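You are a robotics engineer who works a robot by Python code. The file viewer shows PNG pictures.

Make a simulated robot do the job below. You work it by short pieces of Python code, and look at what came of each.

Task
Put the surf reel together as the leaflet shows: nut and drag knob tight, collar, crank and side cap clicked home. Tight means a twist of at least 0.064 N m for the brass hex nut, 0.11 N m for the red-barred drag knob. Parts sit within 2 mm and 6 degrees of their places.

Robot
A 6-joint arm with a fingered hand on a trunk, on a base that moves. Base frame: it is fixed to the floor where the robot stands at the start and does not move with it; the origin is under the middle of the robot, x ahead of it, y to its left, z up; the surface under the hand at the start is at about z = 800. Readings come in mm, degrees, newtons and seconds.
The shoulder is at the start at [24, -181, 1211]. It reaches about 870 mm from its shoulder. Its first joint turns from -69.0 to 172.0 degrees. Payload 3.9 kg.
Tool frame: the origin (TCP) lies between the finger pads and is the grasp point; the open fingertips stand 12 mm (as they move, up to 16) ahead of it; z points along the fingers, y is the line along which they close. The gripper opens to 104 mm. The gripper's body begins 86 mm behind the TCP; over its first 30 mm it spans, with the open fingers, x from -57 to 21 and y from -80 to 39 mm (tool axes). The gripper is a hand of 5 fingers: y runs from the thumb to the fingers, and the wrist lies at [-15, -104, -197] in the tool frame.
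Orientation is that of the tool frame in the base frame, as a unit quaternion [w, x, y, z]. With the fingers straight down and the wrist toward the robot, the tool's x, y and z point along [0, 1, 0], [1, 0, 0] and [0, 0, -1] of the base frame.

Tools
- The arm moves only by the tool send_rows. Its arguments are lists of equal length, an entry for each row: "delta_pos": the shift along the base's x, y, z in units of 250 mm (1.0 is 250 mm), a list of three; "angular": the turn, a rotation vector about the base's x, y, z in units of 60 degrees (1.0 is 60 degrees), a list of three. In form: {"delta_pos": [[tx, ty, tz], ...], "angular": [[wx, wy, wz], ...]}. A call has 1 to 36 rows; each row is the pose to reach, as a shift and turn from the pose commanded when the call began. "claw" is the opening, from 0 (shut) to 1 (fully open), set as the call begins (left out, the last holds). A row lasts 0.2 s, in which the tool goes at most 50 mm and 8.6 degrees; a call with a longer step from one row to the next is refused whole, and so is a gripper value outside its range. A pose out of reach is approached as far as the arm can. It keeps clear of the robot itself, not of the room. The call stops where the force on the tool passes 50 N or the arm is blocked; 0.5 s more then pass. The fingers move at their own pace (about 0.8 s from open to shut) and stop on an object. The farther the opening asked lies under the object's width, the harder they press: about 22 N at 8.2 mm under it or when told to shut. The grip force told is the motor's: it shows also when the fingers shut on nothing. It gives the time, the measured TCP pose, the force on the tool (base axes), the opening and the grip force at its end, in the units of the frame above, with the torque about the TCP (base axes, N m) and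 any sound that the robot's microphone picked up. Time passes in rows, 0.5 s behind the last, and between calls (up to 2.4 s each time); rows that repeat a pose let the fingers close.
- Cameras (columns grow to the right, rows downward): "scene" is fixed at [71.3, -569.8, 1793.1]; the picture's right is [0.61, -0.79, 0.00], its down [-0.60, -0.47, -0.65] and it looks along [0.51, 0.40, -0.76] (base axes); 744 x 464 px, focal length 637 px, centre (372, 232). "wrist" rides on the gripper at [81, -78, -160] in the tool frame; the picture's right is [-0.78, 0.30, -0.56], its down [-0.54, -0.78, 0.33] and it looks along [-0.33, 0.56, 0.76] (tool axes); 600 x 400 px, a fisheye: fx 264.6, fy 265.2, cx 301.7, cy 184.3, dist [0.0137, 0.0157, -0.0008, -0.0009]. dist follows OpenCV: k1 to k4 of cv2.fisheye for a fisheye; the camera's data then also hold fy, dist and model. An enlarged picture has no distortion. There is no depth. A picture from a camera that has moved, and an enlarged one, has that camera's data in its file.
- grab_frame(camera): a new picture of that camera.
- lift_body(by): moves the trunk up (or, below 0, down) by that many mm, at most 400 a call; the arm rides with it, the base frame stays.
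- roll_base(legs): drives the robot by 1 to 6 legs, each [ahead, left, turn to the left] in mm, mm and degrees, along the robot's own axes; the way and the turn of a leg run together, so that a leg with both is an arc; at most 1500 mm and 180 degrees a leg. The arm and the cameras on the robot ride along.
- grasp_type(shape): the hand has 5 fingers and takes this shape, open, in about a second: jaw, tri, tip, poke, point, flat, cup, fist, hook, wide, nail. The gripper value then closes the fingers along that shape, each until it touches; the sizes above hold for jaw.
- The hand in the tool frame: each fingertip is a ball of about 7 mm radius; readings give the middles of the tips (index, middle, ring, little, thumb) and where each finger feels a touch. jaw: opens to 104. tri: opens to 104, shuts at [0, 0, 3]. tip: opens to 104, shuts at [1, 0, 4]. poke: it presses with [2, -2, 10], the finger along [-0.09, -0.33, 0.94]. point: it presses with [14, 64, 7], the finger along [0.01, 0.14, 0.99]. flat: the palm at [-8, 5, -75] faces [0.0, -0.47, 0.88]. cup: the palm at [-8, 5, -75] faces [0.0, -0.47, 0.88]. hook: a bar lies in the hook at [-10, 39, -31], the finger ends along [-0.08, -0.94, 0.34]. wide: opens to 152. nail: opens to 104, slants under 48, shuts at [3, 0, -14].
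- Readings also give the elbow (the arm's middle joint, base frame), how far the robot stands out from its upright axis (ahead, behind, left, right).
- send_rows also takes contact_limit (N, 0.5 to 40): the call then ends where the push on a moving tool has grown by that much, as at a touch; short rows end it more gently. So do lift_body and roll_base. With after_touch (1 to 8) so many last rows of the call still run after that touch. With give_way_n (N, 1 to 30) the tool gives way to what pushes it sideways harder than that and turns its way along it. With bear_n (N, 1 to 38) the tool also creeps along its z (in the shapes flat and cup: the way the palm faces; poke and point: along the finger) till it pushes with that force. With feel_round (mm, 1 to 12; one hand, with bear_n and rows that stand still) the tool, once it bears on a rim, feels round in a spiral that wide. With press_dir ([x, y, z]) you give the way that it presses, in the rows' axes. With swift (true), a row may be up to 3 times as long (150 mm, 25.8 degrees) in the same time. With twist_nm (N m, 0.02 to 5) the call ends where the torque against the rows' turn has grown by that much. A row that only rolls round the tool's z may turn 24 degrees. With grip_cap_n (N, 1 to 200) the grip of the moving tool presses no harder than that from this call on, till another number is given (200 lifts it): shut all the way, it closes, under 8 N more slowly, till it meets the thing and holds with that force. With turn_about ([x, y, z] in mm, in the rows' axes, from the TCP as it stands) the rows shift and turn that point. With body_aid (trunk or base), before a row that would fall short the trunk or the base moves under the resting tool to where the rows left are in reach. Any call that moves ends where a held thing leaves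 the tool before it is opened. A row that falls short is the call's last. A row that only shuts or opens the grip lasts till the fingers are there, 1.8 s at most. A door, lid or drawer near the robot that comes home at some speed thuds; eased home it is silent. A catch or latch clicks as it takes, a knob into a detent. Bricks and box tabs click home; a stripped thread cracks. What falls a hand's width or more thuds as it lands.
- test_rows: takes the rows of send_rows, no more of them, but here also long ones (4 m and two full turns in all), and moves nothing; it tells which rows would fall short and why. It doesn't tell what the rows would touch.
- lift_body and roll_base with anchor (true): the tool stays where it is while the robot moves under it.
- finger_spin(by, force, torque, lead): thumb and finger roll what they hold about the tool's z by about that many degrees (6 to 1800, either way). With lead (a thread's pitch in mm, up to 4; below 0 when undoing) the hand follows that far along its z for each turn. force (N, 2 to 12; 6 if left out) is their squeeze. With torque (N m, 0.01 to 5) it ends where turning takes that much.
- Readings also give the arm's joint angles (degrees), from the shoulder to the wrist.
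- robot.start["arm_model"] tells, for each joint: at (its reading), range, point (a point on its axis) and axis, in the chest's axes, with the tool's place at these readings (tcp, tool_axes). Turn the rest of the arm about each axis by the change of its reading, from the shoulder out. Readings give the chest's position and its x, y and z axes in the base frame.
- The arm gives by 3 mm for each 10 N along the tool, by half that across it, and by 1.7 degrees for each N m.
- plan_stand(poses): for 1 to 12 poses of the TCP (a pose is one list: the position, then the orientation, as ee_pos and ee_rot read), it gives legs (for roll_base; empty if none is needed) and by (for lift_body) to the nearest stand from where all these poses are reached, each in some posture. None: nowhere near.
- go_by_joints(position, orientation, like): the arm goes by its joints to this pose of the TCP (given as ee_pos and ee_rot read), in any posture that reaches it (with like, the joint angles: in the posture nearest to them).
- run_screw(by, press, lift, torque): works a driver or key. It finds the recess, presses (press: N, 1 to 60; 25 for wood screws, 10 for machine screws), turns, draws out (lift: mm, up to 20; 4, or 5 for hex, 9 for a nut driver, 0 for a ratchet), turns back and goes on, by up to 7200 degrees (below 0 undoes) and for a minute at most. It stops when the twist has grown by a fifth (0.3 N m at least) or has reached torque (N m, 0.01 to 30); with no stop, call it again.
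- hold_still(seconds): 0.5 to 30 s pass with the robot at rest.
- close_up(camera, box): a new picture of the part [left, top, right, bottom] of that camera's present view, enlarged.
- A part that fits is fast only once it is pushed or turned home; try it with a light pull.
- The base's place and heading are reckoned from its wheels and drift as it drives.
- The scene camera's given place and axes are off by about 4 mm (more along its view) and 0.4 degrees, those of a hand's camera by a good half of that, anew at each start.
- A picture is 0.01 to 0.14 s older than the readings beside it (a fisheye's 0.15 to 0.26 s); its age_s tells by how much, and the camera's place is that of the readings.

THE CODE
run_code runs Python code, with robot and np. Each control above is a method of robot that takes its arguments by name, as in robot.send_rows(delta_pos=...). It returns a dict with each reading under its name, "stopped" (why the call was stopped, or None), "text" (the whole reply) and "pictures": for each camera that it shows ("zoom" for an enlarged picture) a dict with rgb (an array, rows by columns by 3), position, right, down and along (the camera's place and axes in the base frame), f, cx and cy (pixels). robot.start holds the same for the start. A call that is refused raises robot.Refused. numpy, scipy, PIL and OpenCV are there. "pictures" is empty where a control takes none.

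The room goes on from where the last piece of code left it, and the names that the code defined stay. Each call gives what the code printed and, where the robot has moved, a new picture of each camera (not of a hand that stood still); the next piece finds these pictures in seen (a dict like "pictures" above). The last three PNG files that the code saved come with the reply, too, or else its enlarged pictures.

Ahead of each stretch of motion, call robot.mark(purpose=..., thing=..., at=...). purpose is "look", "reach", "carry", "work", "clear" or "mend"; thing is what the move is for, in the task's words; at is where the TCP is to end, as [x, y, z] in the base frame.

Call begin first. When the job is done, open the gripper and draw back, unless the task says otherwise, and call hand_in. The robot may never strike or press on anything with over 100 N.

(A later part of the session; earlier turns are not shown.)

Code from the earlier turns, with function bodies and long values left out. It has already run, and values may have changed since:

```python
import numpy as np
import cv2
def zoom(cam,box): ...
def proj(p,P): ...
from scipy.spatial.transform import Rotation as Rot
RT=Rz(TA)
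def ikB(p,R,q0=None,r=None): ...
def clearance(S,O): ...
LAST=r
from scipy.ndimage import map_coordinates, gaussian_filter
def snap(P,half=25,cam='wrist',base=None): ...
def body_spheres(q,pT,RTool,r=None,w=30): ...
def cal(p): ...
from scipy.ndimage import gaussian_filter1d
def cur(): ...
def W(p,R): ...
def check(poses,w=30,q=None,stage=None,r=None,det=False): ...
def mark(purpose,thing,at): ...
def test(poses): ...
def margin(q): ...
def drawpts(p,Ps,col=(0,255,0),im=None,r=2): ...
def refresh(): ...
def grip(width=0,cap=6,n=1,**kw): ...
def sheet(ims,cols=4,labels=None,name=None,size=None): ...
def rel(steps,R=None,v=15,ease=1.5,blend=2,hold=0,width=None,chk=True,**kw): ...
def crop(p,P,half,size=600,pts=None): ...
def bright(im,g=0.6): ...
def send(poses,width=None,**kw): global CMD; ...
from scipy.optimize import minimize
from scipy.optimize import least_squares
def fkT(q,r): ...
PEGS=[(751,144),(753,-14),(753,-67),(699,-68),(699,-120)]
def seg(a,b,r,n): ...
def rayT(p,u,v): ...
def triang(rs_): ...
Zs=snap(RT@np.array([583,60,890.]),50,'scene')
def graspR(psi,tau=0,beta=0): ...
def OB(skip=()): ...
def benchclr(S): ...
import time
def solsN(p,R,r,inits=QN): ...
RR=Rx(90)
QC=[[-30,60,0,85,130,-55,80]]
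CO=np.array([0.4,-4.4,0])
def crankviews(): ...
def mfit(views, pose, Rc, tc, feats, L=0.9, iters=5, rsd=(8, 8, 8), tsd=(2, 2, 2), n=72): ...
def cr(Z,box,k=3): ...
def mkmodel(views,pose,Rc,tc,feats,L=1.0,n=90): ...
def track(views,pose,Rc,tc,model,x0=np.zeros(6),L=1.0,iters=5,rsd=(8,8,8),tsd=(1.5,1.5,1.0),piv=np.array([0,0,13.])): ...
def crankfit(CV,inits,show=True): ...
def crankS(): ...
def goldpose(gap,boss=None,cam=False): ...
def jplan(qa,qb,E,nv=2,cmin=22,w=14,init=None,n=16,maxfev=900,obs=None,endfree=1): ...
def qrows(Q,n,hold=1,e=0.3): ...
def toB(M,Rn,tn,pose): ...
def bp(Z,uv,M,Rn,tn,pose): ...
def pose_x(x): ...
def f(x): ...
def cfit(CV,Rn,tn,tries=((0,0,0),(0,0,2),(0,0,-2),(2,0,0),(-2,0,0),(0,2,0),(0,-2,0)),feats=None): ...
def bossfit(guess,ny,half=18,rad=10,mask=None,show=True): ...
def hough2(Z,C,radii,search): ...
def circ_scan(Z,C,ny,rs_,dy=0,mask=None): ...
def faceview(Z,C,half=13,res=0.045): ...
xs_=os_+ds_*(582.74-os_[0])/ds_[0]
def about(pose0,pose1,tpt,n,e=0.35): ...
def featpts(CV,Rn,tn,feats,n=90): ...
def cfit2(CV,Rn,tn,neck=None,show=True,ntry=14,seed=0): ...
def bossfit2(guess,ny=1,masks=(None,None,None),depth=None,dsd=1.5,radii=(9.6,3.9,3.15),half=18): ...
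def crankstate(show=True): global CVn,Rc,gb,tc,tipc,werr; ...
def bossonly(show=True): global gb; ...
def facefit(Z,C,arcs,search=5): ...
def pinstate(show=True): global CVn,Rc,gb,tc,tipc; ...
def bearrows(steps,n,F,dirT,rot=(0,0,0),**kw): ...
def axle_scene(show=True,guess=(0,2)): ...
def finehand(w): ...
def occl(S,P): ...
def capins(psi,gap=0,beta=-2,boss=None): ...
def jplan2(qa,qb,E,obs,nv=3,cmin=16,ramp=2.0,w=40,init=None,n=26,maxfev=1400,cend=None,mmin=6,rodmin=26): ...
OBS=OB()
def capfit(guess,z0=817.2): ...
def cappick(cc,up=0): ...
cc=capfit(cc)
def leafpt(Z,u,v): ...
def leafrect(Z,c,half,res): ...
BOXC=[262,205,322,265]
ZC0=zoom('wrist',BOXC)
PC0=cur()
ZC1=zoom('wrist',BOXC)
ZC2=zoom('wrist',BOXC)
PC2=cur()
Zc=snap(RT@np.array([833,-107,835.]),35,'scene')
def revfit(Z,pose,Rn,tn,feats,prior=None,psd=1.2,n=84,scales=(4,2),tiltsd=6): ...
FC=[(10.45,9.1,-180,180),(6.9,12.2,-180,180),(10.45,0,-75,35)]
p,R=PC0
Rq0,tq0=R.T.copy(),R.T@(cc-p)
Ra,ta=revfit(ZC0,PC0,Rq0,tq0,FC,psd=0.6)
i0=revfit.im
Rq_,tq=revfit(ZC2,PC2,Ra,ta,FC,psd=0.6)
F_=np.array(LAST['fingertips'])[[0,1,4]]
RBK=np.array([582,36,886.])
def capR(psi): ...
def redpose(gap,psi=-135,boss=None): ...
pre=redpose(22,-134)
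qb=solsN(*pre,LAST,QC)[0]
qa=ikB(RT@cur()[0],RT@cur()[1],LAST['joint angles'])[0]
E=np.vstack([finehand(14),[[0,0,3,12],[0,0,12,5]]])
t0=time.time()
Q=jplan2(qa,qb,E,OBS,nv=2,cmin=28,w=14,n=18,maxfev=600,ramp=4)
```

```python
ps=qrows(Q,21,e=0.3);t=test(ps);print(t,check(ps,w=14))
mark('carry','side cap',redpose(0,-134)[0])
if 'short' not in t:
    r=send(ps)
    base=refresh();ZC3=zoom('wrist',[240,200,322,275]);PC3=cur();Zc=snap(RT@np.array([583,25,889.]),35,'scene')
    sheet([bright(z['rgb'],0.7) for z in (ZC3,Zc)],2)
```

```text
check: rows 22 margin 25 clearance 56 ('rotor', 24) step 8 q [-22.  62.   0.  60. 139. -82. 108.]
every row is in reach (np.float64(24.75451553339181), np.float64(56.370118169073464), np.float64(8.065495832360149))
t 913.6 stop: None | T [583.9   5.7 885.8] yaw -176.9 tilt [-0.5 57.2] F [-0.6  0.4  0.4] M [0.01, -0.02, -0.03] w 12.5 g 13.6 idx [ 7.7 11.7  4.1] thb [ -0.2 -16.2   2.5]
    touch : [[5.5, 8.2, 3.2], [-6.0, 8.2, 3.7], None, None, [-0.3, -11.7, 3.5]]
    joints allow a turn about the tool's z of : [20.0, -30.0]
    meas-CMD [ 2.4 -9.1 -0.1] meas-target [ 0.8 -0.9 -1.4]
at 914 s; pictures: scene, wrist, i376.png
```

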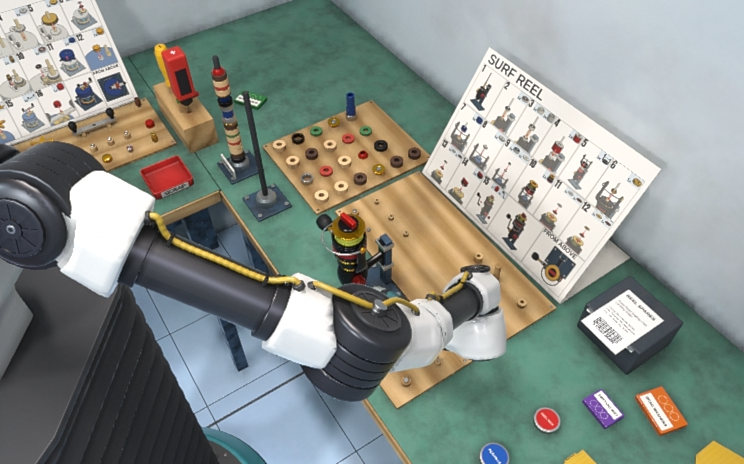

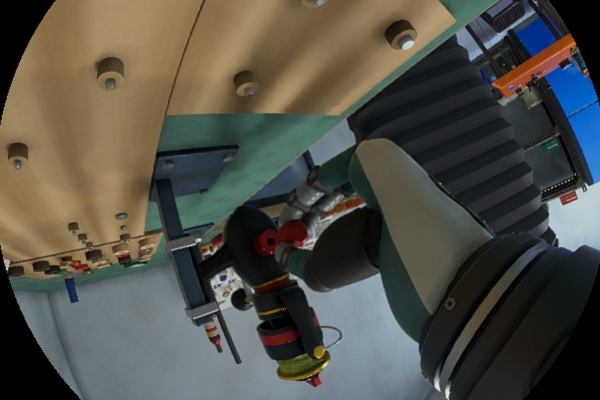

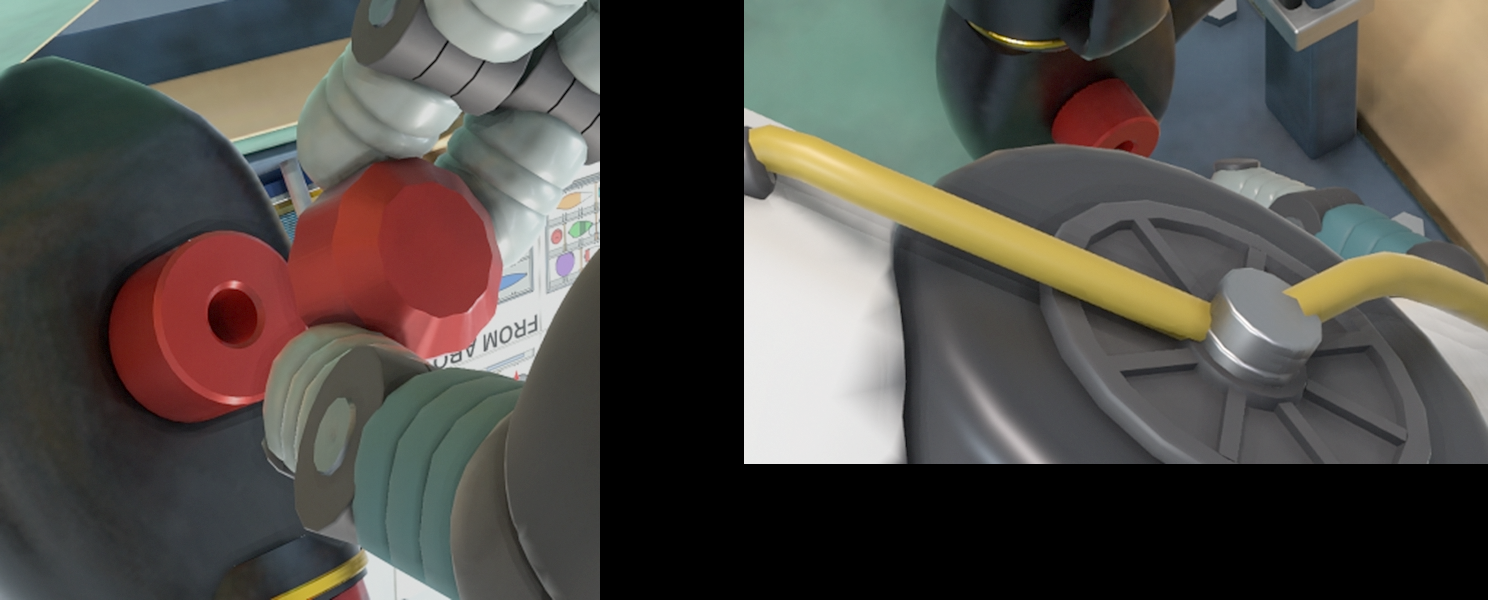

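```python
def radfit(Z,C,A,feats,r0,scales=(2,1.0)):
    # centre (2 dof in plane) and radius for each feature group; A: columns = in-plane axes, normal (table frame)
    pc=cal(Z);out=[]
    for (z,lo,hi),r_ in zip(feats,r0):
        th=np.radians(np.arange(lo,hi,3.));U=np.c_[np.cos(th),np.sin(th),0*th]@A.T;Tn=np.c_[-np.sin(th),np.cos(th),0*th]@A.T;x=np.array([0,0,r_],float)
        for s in scales:
            im=gaussian_filter(Z['rgb'].astype(float),(s,s,0));gx,gy=np.gradient(im,axis=1)*s,np.gradient(im,axis=0)*s
            def sc(x):
                P_=C+A@[x[0],x[1],z]+x[2]*U;uv=proj(pc,P_@RT.T);t=proj(pc,(P_+0.01*Tn)@RT.T)-uv;t/=np.linalg.norm(t,axis=1)[:,None];c=[uv[:,1]-.5,uv[:,0]-.5]
                return -np.log1p(np.sqrt(sum((map_coordinates(gx[...,j],c,order=1)*t[:,1]-map_coordinates(gy[...,j],c,order=1)*t[:,0])**2 for j in range(3)))).sum()
            x=minimize(sc,x,method='Nelder-Mead',options=dict(initial_simplex=np.vstack([x,x+[.15,0,0],x+[0,.15,0],x+[0,0,.1]]))).x
        out.append((x.round(2),C+A@[x[0],x[1],z]+x[2]*U))
    return out
AY=np.array([[1,0,0],[0,0,1],[0,-1,0.]]).T
o=radfit(Zs,xs_+[0.35,0,-1.2],AY,[(0,0,360)],[9.7]);print('scene face',o[0][0]);i1=crop(Zs,RT@xs_,14,600,o[0][1][::2]@RT.T)
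# silhouette width of the boss cylinder in the scene view
def width(Z,P,axis,lo,hi,r0):
    pc=cal(Z);cp=RT.T@np.array(pc['position']);u=np.cross(P-cp,axis);u/=np.linalg.norm(u);im=gaussian_filter(Z['rgb'].astype(float),(0.7,0.7,0));res=[]
    for sg in (1,-1):
        rs_=np.arange(r0-1.5,r0+1.5,0.02);V=[]
        for a in np.linspace(lo,hi,12):
            uv=proj(pc,(P+a*axis+sg*rs_[:,None]*u)@RT.T)-.5;V.append(np.stack([map_coordinates(im[...,k],[uv[:,1],uv[:,0]],order=1) for k in range(3)],1))
        V=np.mean(V,0);red=V[:,0]-V[:,1];g=-np.gradient(gaussian_filter1d(red,4));res.append(rs_[g.argmax()])
    return np.round(res,2),round(np.mean(res),3)
cB=xs_+[0.35,0,-1.2]+AY@np.r_[o[0][0][:2],0]
print('boss cyl scene',width(Zs,cB,np.array([0,1.,0]),1.5,6,10.2))
p,R=PC3;o_,d_=rayT(ZC3,233,313);gr=o_+d_*((RBK+R@CO)[1]-o_[1])/d_[1];print(gr.round(1),(d_/d_[1]).round(2))
o2=radfit(ZC3,gr,AY,[(0,-95,115),(0,0,360)],[9.6,3.9]);print('wrist face',o2[0][0],'chamfer',o2[1][0])
cW=gr+AY@np.r_[o2[1][0][:2],0];print('boss cyl wrist',width(ZC3,cW,np.array([0,1.,0]),3,7,10.2))
sheet([bright(i1,0.7),bright(drawpts(ZC3,np.vstack([o2[0][1],o2[1][1][::3]])@RT.T,r=0.8),0.7)],2)
```

```text
scene face [0.01 0.07 9.71]
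boss cyl scene (array([10.42, 10.3 ]), np.float64(10.36))
[587.8  36.2 886.4] [-0.57  1.   -0.05]
wrist face [0.67 0.   9.54] chamfer [-0.37  0.28  3.84]
boss cyl wrist (array([10.08, 10.08]), np.float64(10.08))
at 914 s; pictures: i377.png
```

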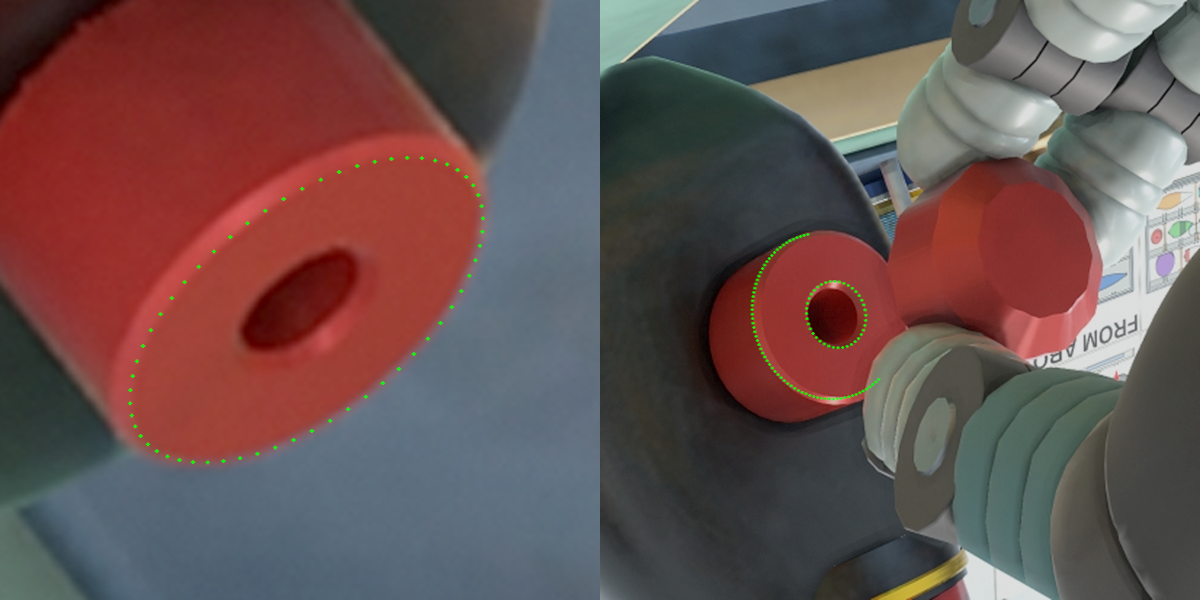

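```python
def arcfit(Z,C,arcs,free=True,depth=None,dsd=1.0,scales=(2,1.1)):
    pc=cal(Z);M=[];Tn=[]
    for r,dy,lo,hi in arcs:
        th=np.radians(np.arange(lo,hi,3 if r>5 else 7));M.append(np.c_[r*np.cos(th),0*th+dy,r*np.sin(th)]);Tn.append(np.c_[-np.sin(th),0*th,np.cos(th)])
    M=np.vstack(M);Tn=np.vstack(Tn);d=C-RT.T@np.array(pc['position']);d/=d[1];x=np.zeros(3)
    cc_=lambda x:C+[x[0],0,x[1]]+d*x[2]*free
    for s in scales:
        im=gaussian_filter(Z['rgb'].astype(float)**0.6*9,(s,s,0));gx,gy=np.gradient(im,axis=1)*s,np.gradient(im,axis=0)*s
        def sc(x):
            uv=proj(pc,(M+cc_(x))@RT.T);t=proj(pc,(M+0.01*Tn+cc_(x))@RT.T)-uv;t/=np.linalg.norm(t,axis=1)[:,None];c=[uv[:,1]-.5,uv[:,0]-.5]
            return -np.log1p(np.sqrt(sum((map_coordinates(gx[...,j],c,order=1)*t[:,1]-map_coordinates(gy[...,j],c,order=1)*t[:,0])**2 for j in range(3)))).sum()+(0 if depth is None else 2*((cc_(x)[1]-depth)/dsd)**2)
        for _ in range(2): x=minimize(sc,x,method='Nelder-Mead',options=dict(initial_simplex=np.vstack([x,x+[.1,0,0],x+[0,.1,0],x+[0,0,1]]))).x
    arcfit.im=bright(drawpts(Z,(M+cc_(x))@RT.T,r=0.8),0.7);arcfit.d=d;return cc_(x)
ARED=[(9.71,0,-150,120),(10.22,0.5,-75,75),(3.93,0,0,360)]
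base=refresh();PC3=cur();p,R=PC3;Zb=snap(RT@cW,15,base=base)
for dy in (0,3,6):
    g=arcfit(Zb,cW+np.array([-0.57,1,-0.05])*dy,ARED);print(g.round(2))
ib=arcfit.im;gr=g
Zq=zoom('wrist',BOXC);Rq_,tq=revfit(Zq,PC3,Rq_,tq,FC,psd=0.6);cb=p+R@tq;print('cap bottom',cb.round(2),'tool',tq.round(2),'axis',(R@Rq_[:,2]).round(3),'boss-cap',(gr-cb).round(2))
sheet([ib,revfit.im,faceview(Zb,gr)],3)
```

```text
[586.06  38.54 886.57]
[586.06  38.54 886.57]
[586.06  38.54 886.57]
cap bottom [582.93  13.44 888.46] tool [-0.13 -3.46  7.69] axis [ 0.002 -1.     0.015] boss-cap [ 3.13 25.11 -1.9 ]
at 914 s; pictures: i378.png
```

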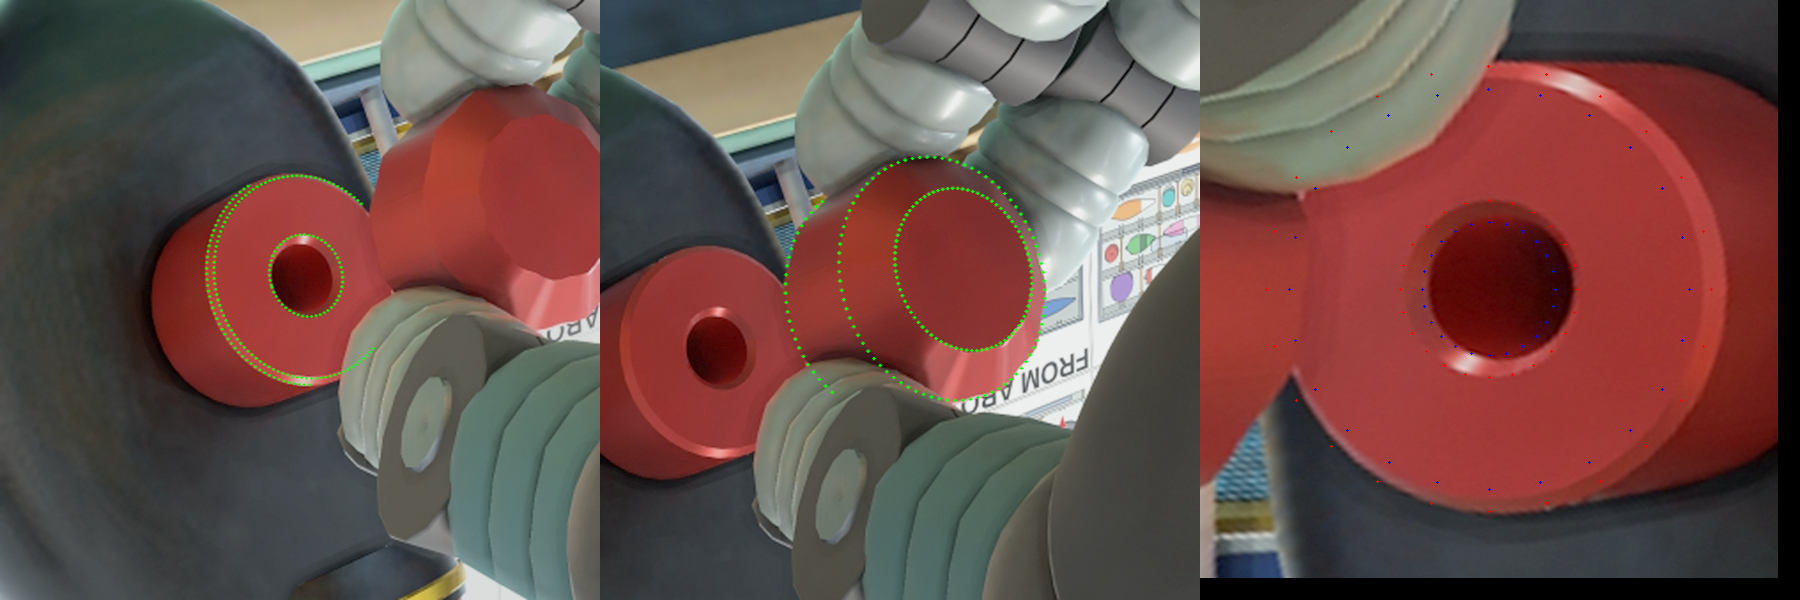

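```python
GRT=gr-R@CO;pa=p.copy();gap0=25.3
r=rel([[2.2,8,-1.4],[2.9,15.3,-1.8]],v=3.5,hold=1,blend=3)
def capstate(gap=None,show=True):
    global Rq_,tq,gr,cb
    base=refresh();pose=cur();p,R=pose;Zq=zoom('wrist',BOXC);Rq_,tq=revfit(Zq,pose,Rq_,tq,FC,psd=0.5,prior=TQ0);cb=p+R@tq
    gp=gap0-(p-pa)[1] if gap is None else gap;C=cb+[0,gp,0];Zb=snap(RT@C,15,base=base)
    arcs=[(9.71,0,-100,85),(10.22,0.5,-75,75)];C=facefit(Zb,C,arcs,search=3.5);gr=arcfit(Zb,C,arcs,free=False)
    print('gap %.1f'%gp,'boss-cap',(gr-cb).round(2),'tool',tq.round(2),'axis',(R@Rq_[:,2]).round(3),'ray',arcfit.d.round(2))
    if show: sheet([arcfit.im,revfit.im],2)
TQ0=tq.copy();capstate()
```

```text
t 915.6 stop: None | T [584.8  19.8 885.7] yaw -176.8 tilt [-0.6 57.2] F [-0.4 -0.3 -0.5] M [0.01, 0.01, 0.0] w 12.3 g 14.2 idx [ 8.3 10.5  3.9] thb [ -2.2 -16.6   3.2]
    touch : [[6.0, 7.9, 4.2], [-6.5, 7.4, 3.9], None, None, [-0.8, -10.8, 3.5]]
    joints allow a turn about the tool's z of : [20.0, -30.0]
    meas-CMD [  0.4 -10.4   1.6] meas-target [ 1.3 -1.2  1.3]
gap 9.6 boss-cap [ 1.95  9.56 -0.87] tool [-0.18 -3.47  7.76] axis [ 0.001 -1.     0.011] ray [-0.63  1.   -0.04]
at 916 s; pictures: scene, wrist, i379.png
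```

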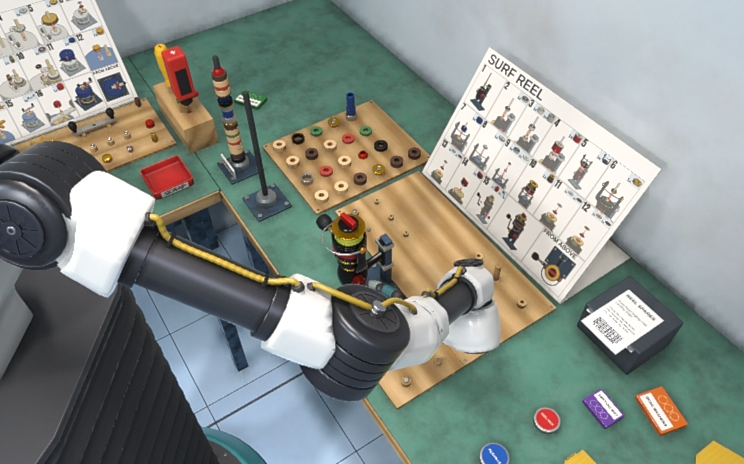

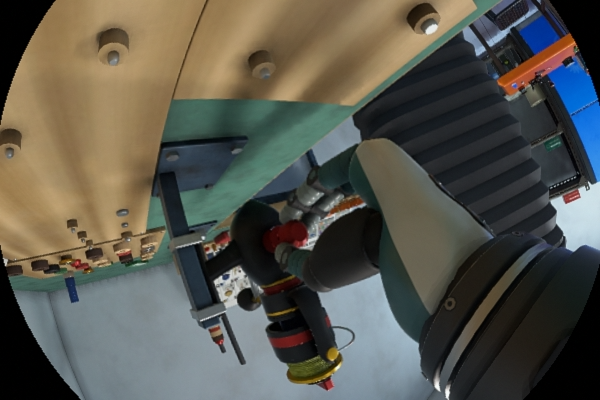

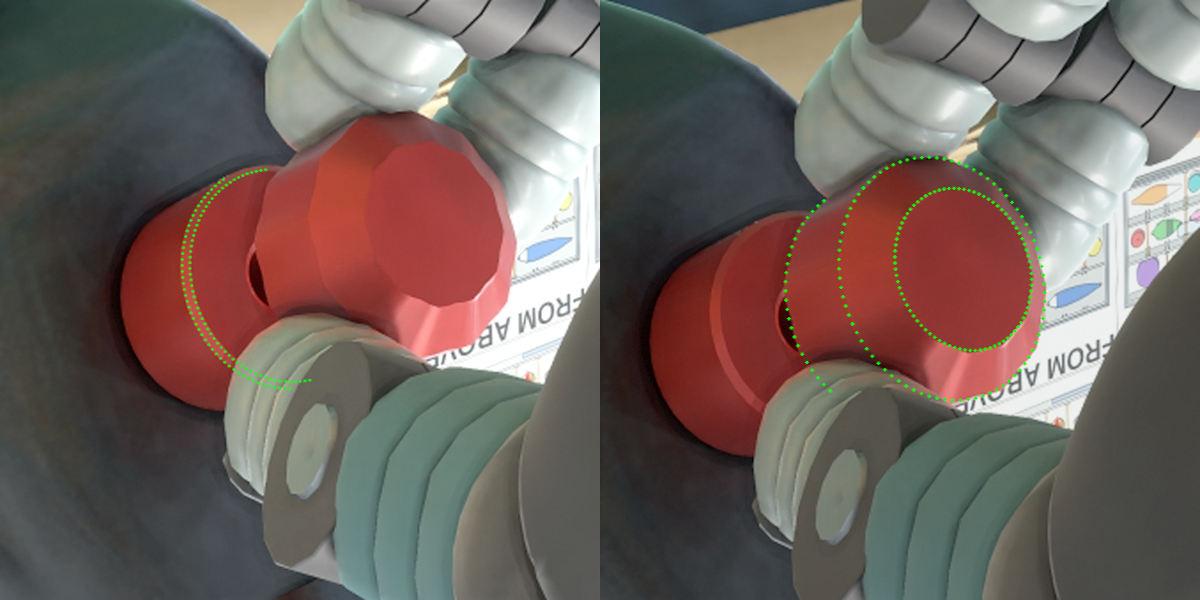

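```python
mark('work','side cap',cur()[0]+[1.4,10,-0.8]);pb=cur()[0]
r=rel([[1.4,2.2,-0.8],[1.4,9,-0.8]],v=1.5,hold=1,blend=0.5,contact_limit=3.5)
print('moved',(cur()[0]-pb).round(1));capstate()
```

```text
t 917.5 stop: None | T [587.1  26.6 883.8] yaw -176.8 tilt [-0.6 57.2] F [-0.9 -3.  -0.5] M [0.01, 0.01, -0.03] w 12.2 g 13.7 idx [ 8.9 11.3  4.3] thb [ -0.7 -14.5   2.9]
    touch : [[7.3, 7.8, 3.7], [-6.1, 9.4, 3.9], None, None, [-0.9, -10.1, 2.6]]
    joints allow a turn about the tool's z of : [20.0, -40.0]
    meas-CMD [  1.3 -12.5   0.5] meas-target [ 2.9 -3.8 -1.6]
moved [ 4.3  5.2 -2.4]
gap 3.1 boss-cap [-1.21  3.15 -0.22] tool [-0.06 -3.16  7.64] axis [-0.003 -1.     0.011] ray [-0.68  1.   -0.05]
at 918 s; pictures: scene, wrist, i380.png
```

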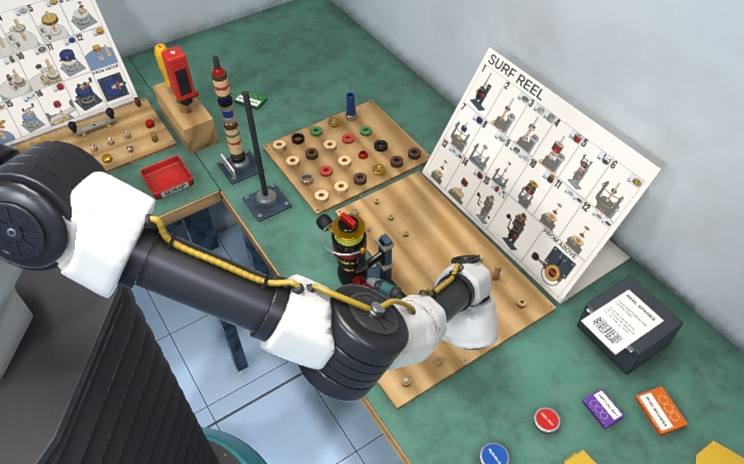

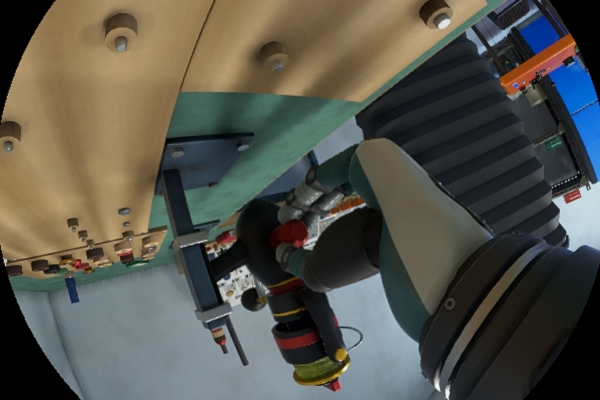

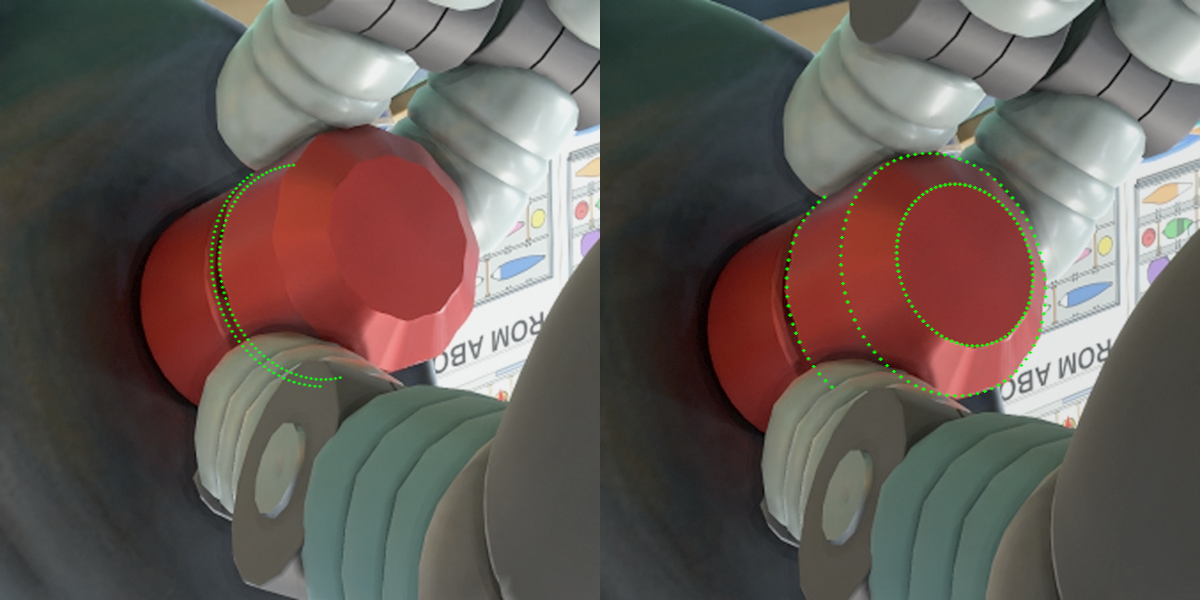

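```python
b0=base;b1=refresh();pose1=cur()
def planeview(b,z,X,Y,res=0.15,dp=np.zeros(3)):
    xs=np.arange(X[1],X[0],-res);ys=np.arange(Y[1],Y[0],-res);G=np.stack(np.meshgrid(xs,ys,indexing='ij'),-1)
    Pt=(np.c_[G.reshape(-1,2),np.full(G.shape[0]*G.shape[1],z)]-dp)@RT.T;uv=(proj(cal(b),Pt)-.5).reshape(G.shape).astype(np.float32);return cv2.remap(b['rgb'],uv[...,0],uv[...,1],cv2.INTER_CUBIC)
g0=cv2.cvtColor(b0['rgb'],cv2.COLOR_RGB2GRAY);g1=cv2.cvtColor(b1['rgb'],cv2.COLOR_RGB2GRAY)
mask=np.zeros_like(g0);cv2.fillPoly(mask,[np.array([[10,130],[60,10],[440,5],[340,110],[245,195],[210,215],[205,260],[235,360],[60,330],[5,240]])],255);cv2.fillPoly(mask,[np.array([[500,20],[590,130],[590,200],[555,200]])],255)
p0_=cv2.goodFeaturesToTrack(g0,200,0.01,5,mask=mask);p1_,st,er=cv2.calcOpticalFlowPyrLK(g0,g1,p0_,None,winSize=(13,13),maxLevel=3);pb_,st2,_=cv2.calcOpticalFlowPyrLK(g1,g0,p1_,None,winSize=(13,13),maxLevel=3)
ok=(st[:,0]==1)&(st2[:,0]==1)&(np.linalg.norm(pb_-p0_,axis=2)[:,0]<0.3);A0_=p0_[ok,0]+.5;A1_=p1_[ok,0]+.5;print(ok.sum())
r0_=np.array([rayT(b0,*a)[1] for a in A0_]);r1_=np.array([rayT(b1,*a)[1] for a in A1_]);c0_=rayT(b0,1,1)[0];c1_=rayT(b1,1,1)[0];print('read',(c1_-c0_).round(2),c0_.round())
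def f(x,det=False):
    t=x[:3];Rr=Rot.from_rotvec(np.radians(x[3:])).as_matrix();b=r1_@Rr.T;n=np.cross(t/np.linalg.norm(t),r0_);e=(n*b).sum(1)/np.linalg.norm(n,axis=1)*265
    return e if det else np.r_[np.sign(e)*np.sqrt(np.log1p((e/0.3)**2)),x[3:]/0.3,(np.linalg.norm(t)-22.5)*10]
x=least_squares(f,np.r_[c1_-c0_,0,0,0]).x;print(x.round(2),np.median(np.abs(f(x,True))))
t=x[:3];b=r1_@Rot.from_rotvec(np.radians(x[3:])).as_matrix().T;im=b0['rgb'].copy();Pz=[]
for a,d0,d1,e in zip(A0_,r0_,b,f(x,True)):
    P_,_=triang([(c0_,d0),(c0_+t,d1)])
    if abs(e)<0.4 and np.linalg.norm(P_-c0_)<260: Pz.append(np.r_[a,P_])
Pz=np.array(Pz);np.set_printoptions(suppress=True);print(Pz.round(1))
```

```text
155
read [ 3.97 22.44 -1.6 ] [ 696. -154.  895.]
[ 2.93 22.18 -2.38  0.13  0.17 -0.43] 0.13186073843664706
[[192.5 318.5 663.3  66.5 926.1]
 [ 18.5 166.5 749.3 -17.3 821.8]
 [198.5 325.5 659.2  76.1 934.7]
 [186.5 306.5 662.7  77.8 916.4]
 [ 26.5 158.5 743.9 -20.  819.6]
 [171.5 250.5 662.   66.1 869.5]
 [ 97.5 267.5 704.3 -89.6 887.8]
 [157.5 152.5 662.2  26.7 802.4]
 [ 20.5 161.5 746.6 -21.7 821.7]
 [ 15.5 161.5 749.4 -21.9 821.3]
 [181.5 248.5 655.7  54.4 871.2]
 [237.5 147.5 594.9  27.  804.8]
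 [169.5 239.5 659.1  78.8 858.2]
 [191.5 308.5 659.1  79.1 919.6]
 [157.5 157.5 663.3  24.7 807.4]
 [193.5 323.5 663.6  68.5 930.4]
 [155.5 179.5 659.   78.8 802.4]]
at 918 s; pictures: none, as the robot has not moved
```

```python
pb=cur()[0]
r=bearrows([[-0.5,0,0]],7,9,[0,1,0])
print('moved',(cur()[0]-pb).round(1))
refresh();Zq1=zoom('wrist',BOXC);sheet([bright(Zq1['rgb'],0.7)],1)
```

```text
t 919.1 stop: None | T [586.2  28.3 884.5] yaw -176.6 tilt [-0.6 57.2] F [ 0.6 -9.4  2.2] M [0.03, 0.01, -0.02] w 11.8 g 13.8 idx [ 8.9 11.3  4.3] thb [  0.5 -16.3   2.8]
    mean force : [-2.13, -7.9, 1.73]
    touch : [[6.5, 8.5, 4.2], [-5.9, 8.4, 2.7], None, None, [-0.4, -11.6, 3.1]]
    joints allow a turn about the tool's z of : [20.0, -40.0]
moved [1.9 0.5 0.1]
at 919 s; pictures: scene, wrist, i381.png
```

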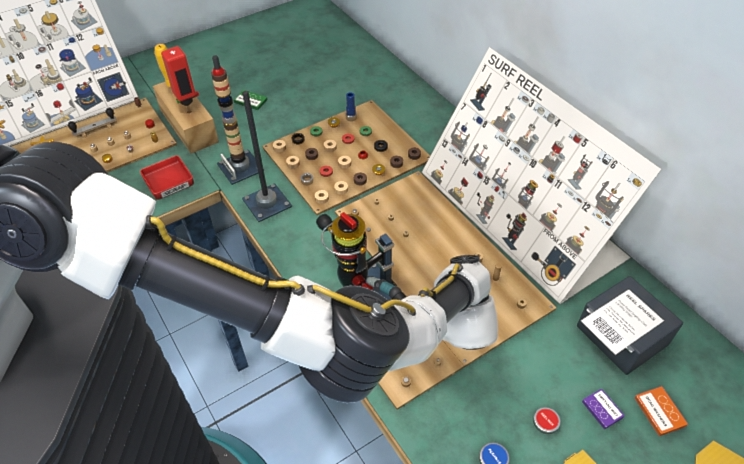

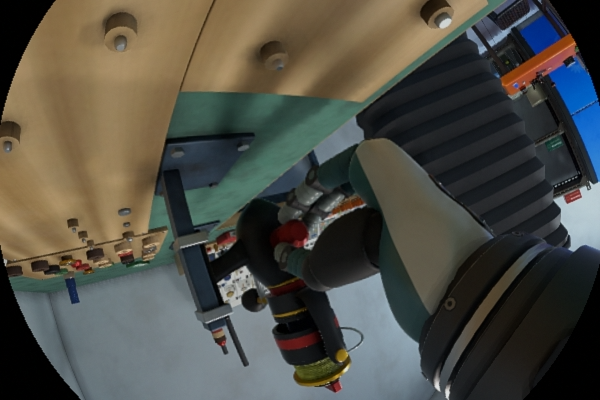

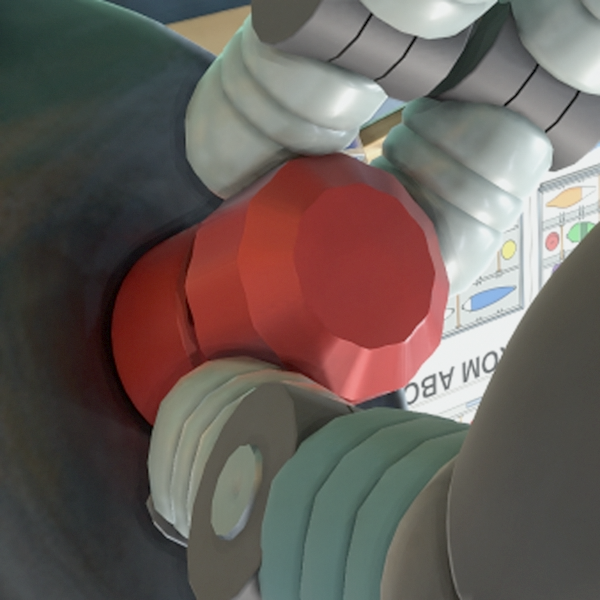

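```python
pb=cur()[0]
r=bearrows([[0,0,0]],7,15,[0,1,0],grip_cap_n=22)
print('moved',(cur()[0]-pb).round(1))
refresh();Zq2=zoom('wrist',BOXC);sheet([bright(Zq1['rgb'],0.7),bright(Zq2['rgb'],0.7)],2)
```

```text
t 920.7 stop: None | T [586.4  27.5 882.7] yaw -176.6 tilt [-0.6 57.2] F [  1.  -14.5   1.4] M [0.02, -0.01, -0.05] w 11.8 g 22.0 idx [ 8.9 11.3  4.3] thb [  0.3 -15.2   1.7]
    mean force : [-3.17, -13.43, 2.17]
    touch : [[6.4, 8.2, 2.6], [-7.0, 7.7, 2.4], None, None, [0.0, -11.4, 3.2]]
    joints allow a turn about the tool's z of : [20.0, -40.0]
moved [ 1.5 -2.1 -2.1]
at 921 s; pictures: scene, wrist, i382.png
```

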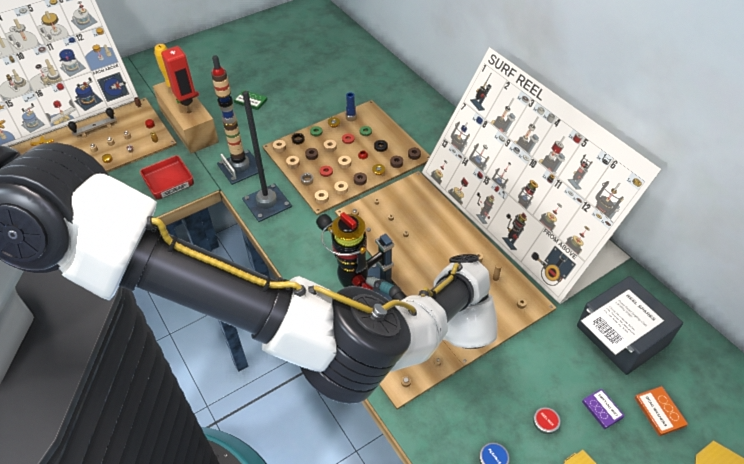

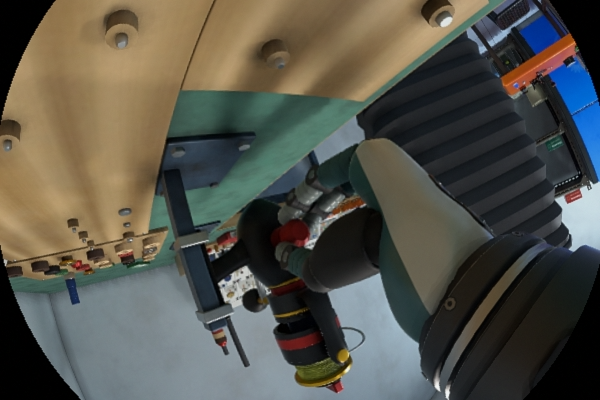

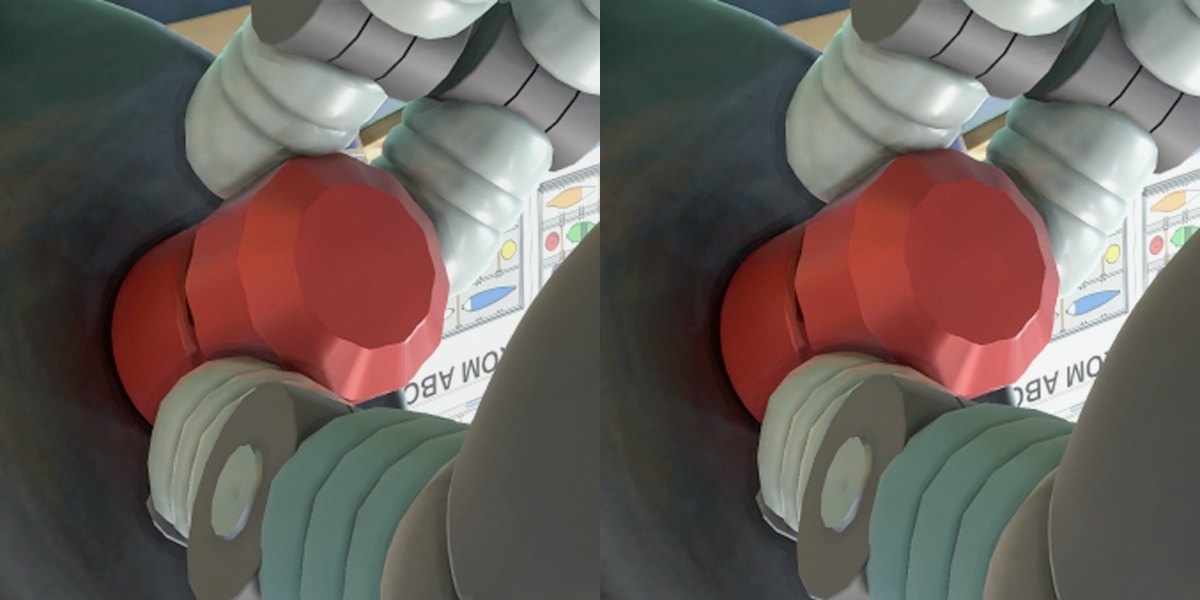

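```python
Zc=snap(RT@np.array([583,38,892.]),22,'scene')
th=np.arange(0,6.28,0.15);rg=lambda r,y,dx=0:np.c_[cB[0]+dx+r*np.cos(th),0*th+cB[1]+y,cB[2]+r*np.sin(th)]@RT.T
sheet([bright(crop(Zc,RT@(cB+[0,-3,4]),20,800),0.6),bright(crop(Zc,RT@(cB+[0,-3,4]),20,800,np.vstack([rg(10.2,0.5),rg(10.45,-2),rg(10.45,-11.1)])),0.6)],2)
```

```text
at 921 s; pictures: i383.png
```

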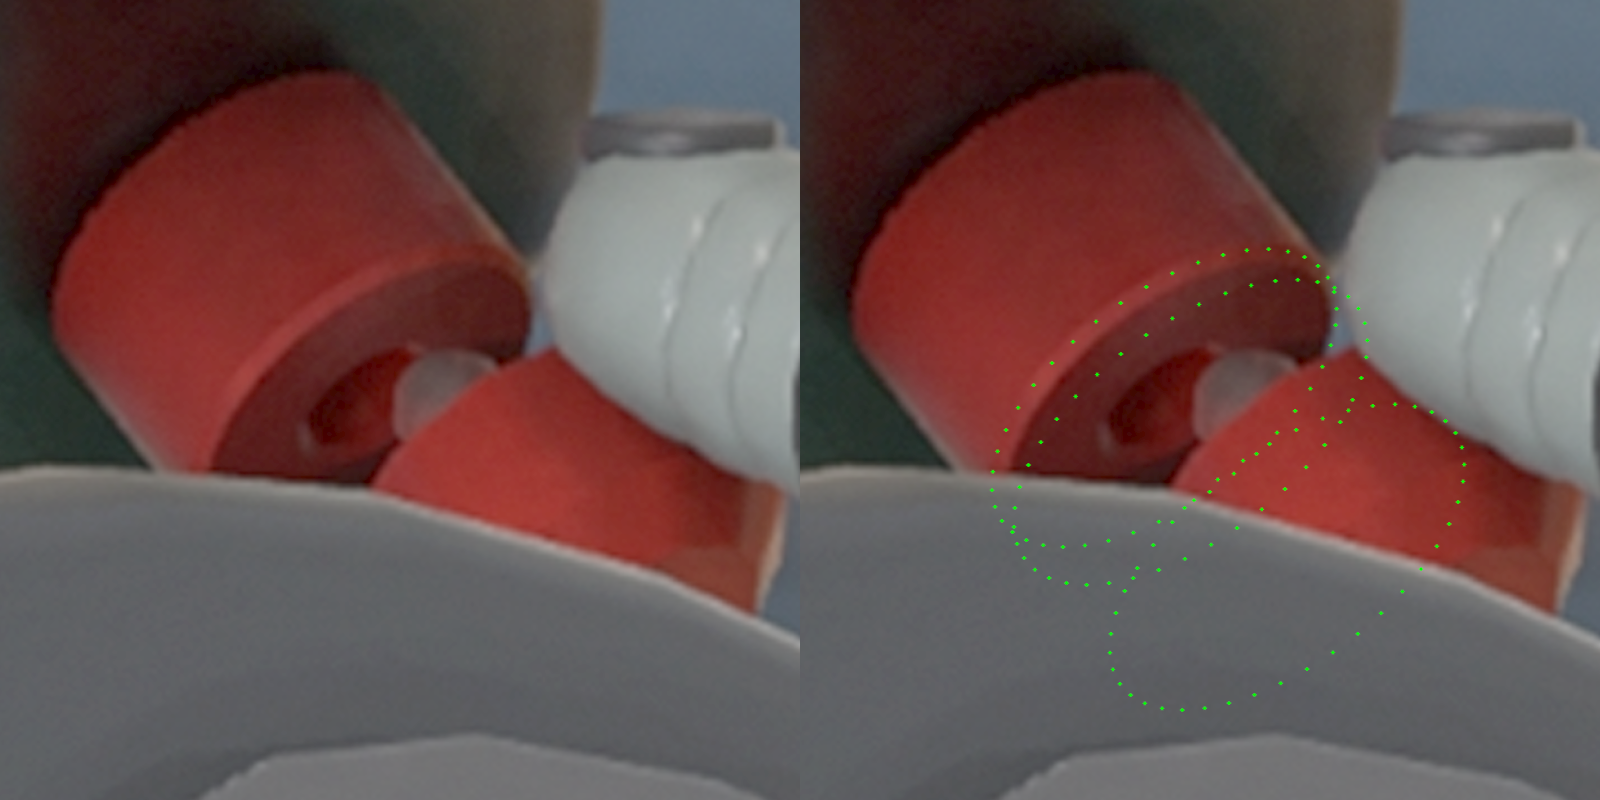

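```python
def pin_scene(show=True,g=(3.8,0)):
    Zc=snap(RT@np.array([583,38,892.]),22,'scene')
    cb_=arcfit(Zc,cB,[(10.22,0.5,0,150),(9.71,0,-20,150)],free=False)
    pn=facefit(Zc,cb_+[g[0],-0.3,g[1]],[(2.8,0,40,190)],search=2.2);print('boss',cb_.round(2),'pin-boss',(pn-cb_).round(2))
    if show: sheet([faceview(Zc,cb_),bright(crop(Zc,RT@(cb_+[0,-3,2]),16,600,(np.c_[2.8*np.cos(th),0*th,2.8*np.sin(th)]+pn)@RT.T),0.6)],2)
    return pn-cb_,Zc
off,Zc=pin_scene()
cap_=facefit(Zc,cB+[3.8,-6.5,0],[(10.45,0,75,160)],search=3);print('cap circle at gap 6.5',(cap_-cB).round(2))
```

```text
boss [583.09  40.85 888.2 ] pin-boss [ 3.66 -0.3  -1.25]
cap circle at gap 6.5 [ 4.56 -6.5  -2.49]
at 921 s; pictures: i384.png
```

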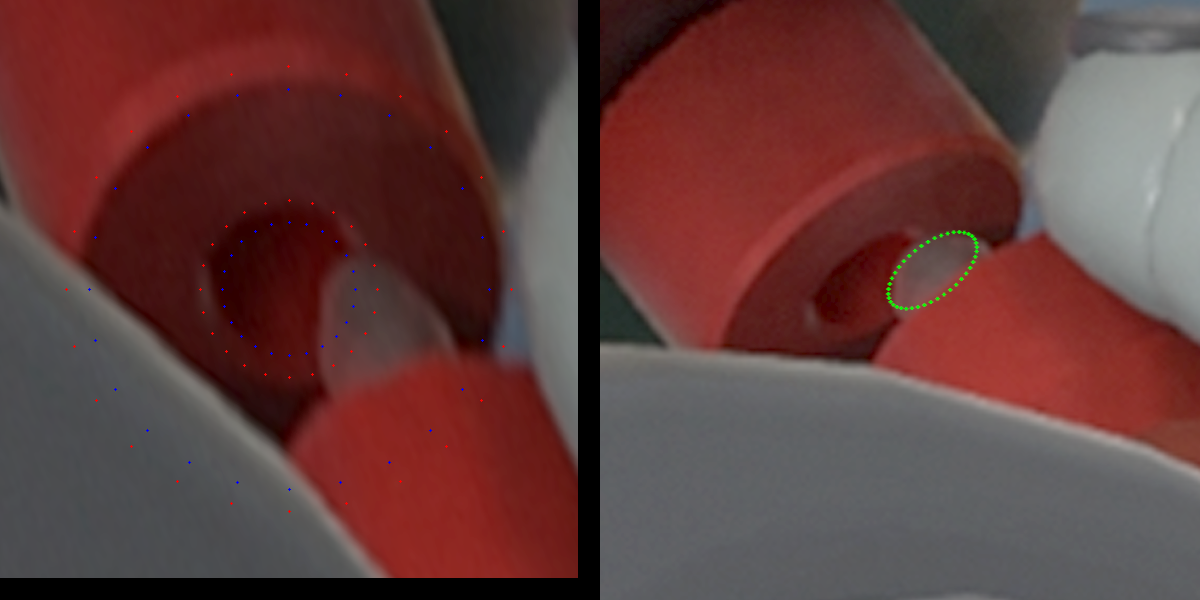

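```python
mark('mend','side cap',cur()[0]+[-3.8,7,0]);refresh();pb=cur()[0]
r=bearrows([[0,0,0],[-0.3,0,0],[-0.9,0,0],[-1.6,0,0.1],[-2.3,0,0.1],[-3.0,0,0.1],[-3.6,0,0.1],[-4.1,0,0.1]],12,2,[0,1,0])
print('moved',(cur()[0]-pb).round(1))
refresh();Zc=snap(RT@np.array([583,38,892.]),22,'scene');Zq3=zoom('wrist',BOXC)
sheet([bright(crop(Zc,RT@(cB+[0,-3,4]),20,600),0.6),bright(Zq3['rgb'],0.7)],2)
```

```text
t 923.4 stop: None | T [582.3  31.3 884.3] yaw -176.9 tilt [-0.5 57.2] F [ 0.6 -0.8 -1.3] M [0.0, 0.01, -0.02] w 11.4 g 22.1 idx [ 8.9 11.3  4.3] thb [  0.3 -15.2   1.7]
    mean force : [0.64, -1.27, -0.03]
    touch : [[7.1, 8.1, 3.6], [-6.3, 7.9, 2.4], None, None, [-0.3, -9.7, 2.7]]
    joints allow a turn about the tool's z of : [30.0, -40.0]
moved [-2.8  0.8 -0. ]
at 923 s; pictures: scene, wrist, i385.png
```

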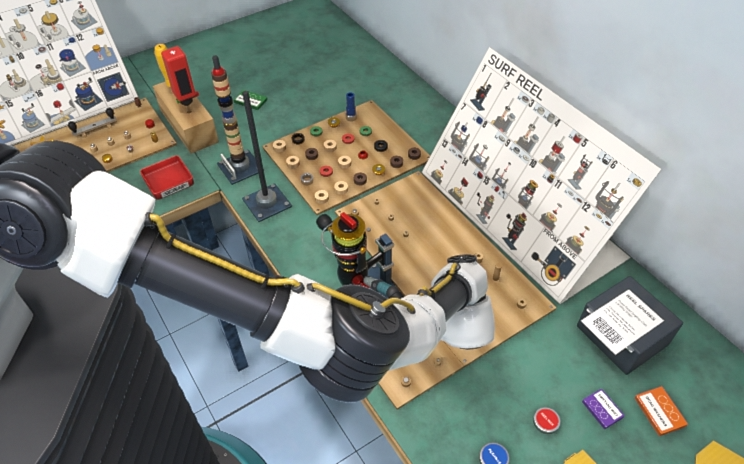

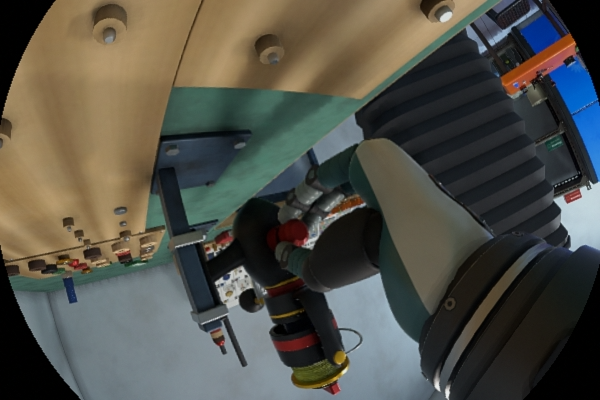

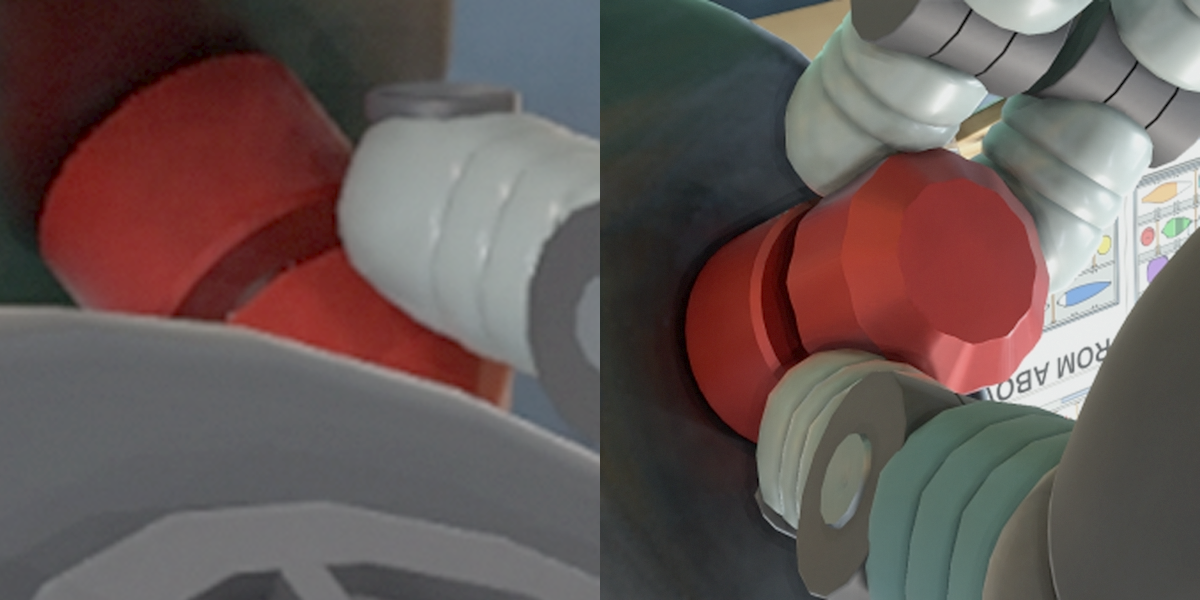

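```python
mark('work','side cap',cur()[0]+[0,4.5,0]);pb=cur()[0]
r=bearrows([[0,0,0]],8,9,[0,1,0])
print('moved',(cur()[0]-pb).round(1))
refresh();Zc=snap(RT@np.array([583,38,892.]),22,'scene');Zq4=zoom('wrist',BOXC)
sheet([bright(crop(Zc,RT@(cB+[0,-3,4]),20,600),0.6),bright(Zq4['rgb'],0.7)],2)
```

```text
t 925.2 stop: None | T [582.4  35.9 883.2] yaw -176.5 tilt [-0.7 57.2] F [  2.8 -10.2   2. ] M [0.0, 0.0, -0.01] w 11.1 g 21.6 idx [ 8.9 11.3  4.3] thb [  0.3 -15.2   1.7]
    mean force : [-0.8, -7.0, 1.23]
    touch : [[6.4, 7.9, 4.5], [-5.8, 8.3, 4.0], None, None, [-0.1, -11.8, 3.3]]
    joints allow a turn about the tool's z of : [30.0, -40.0]
moved [ 1.5  2.7 -1.9]
at 925 s; pictures: scene, wrist, i386.png
```

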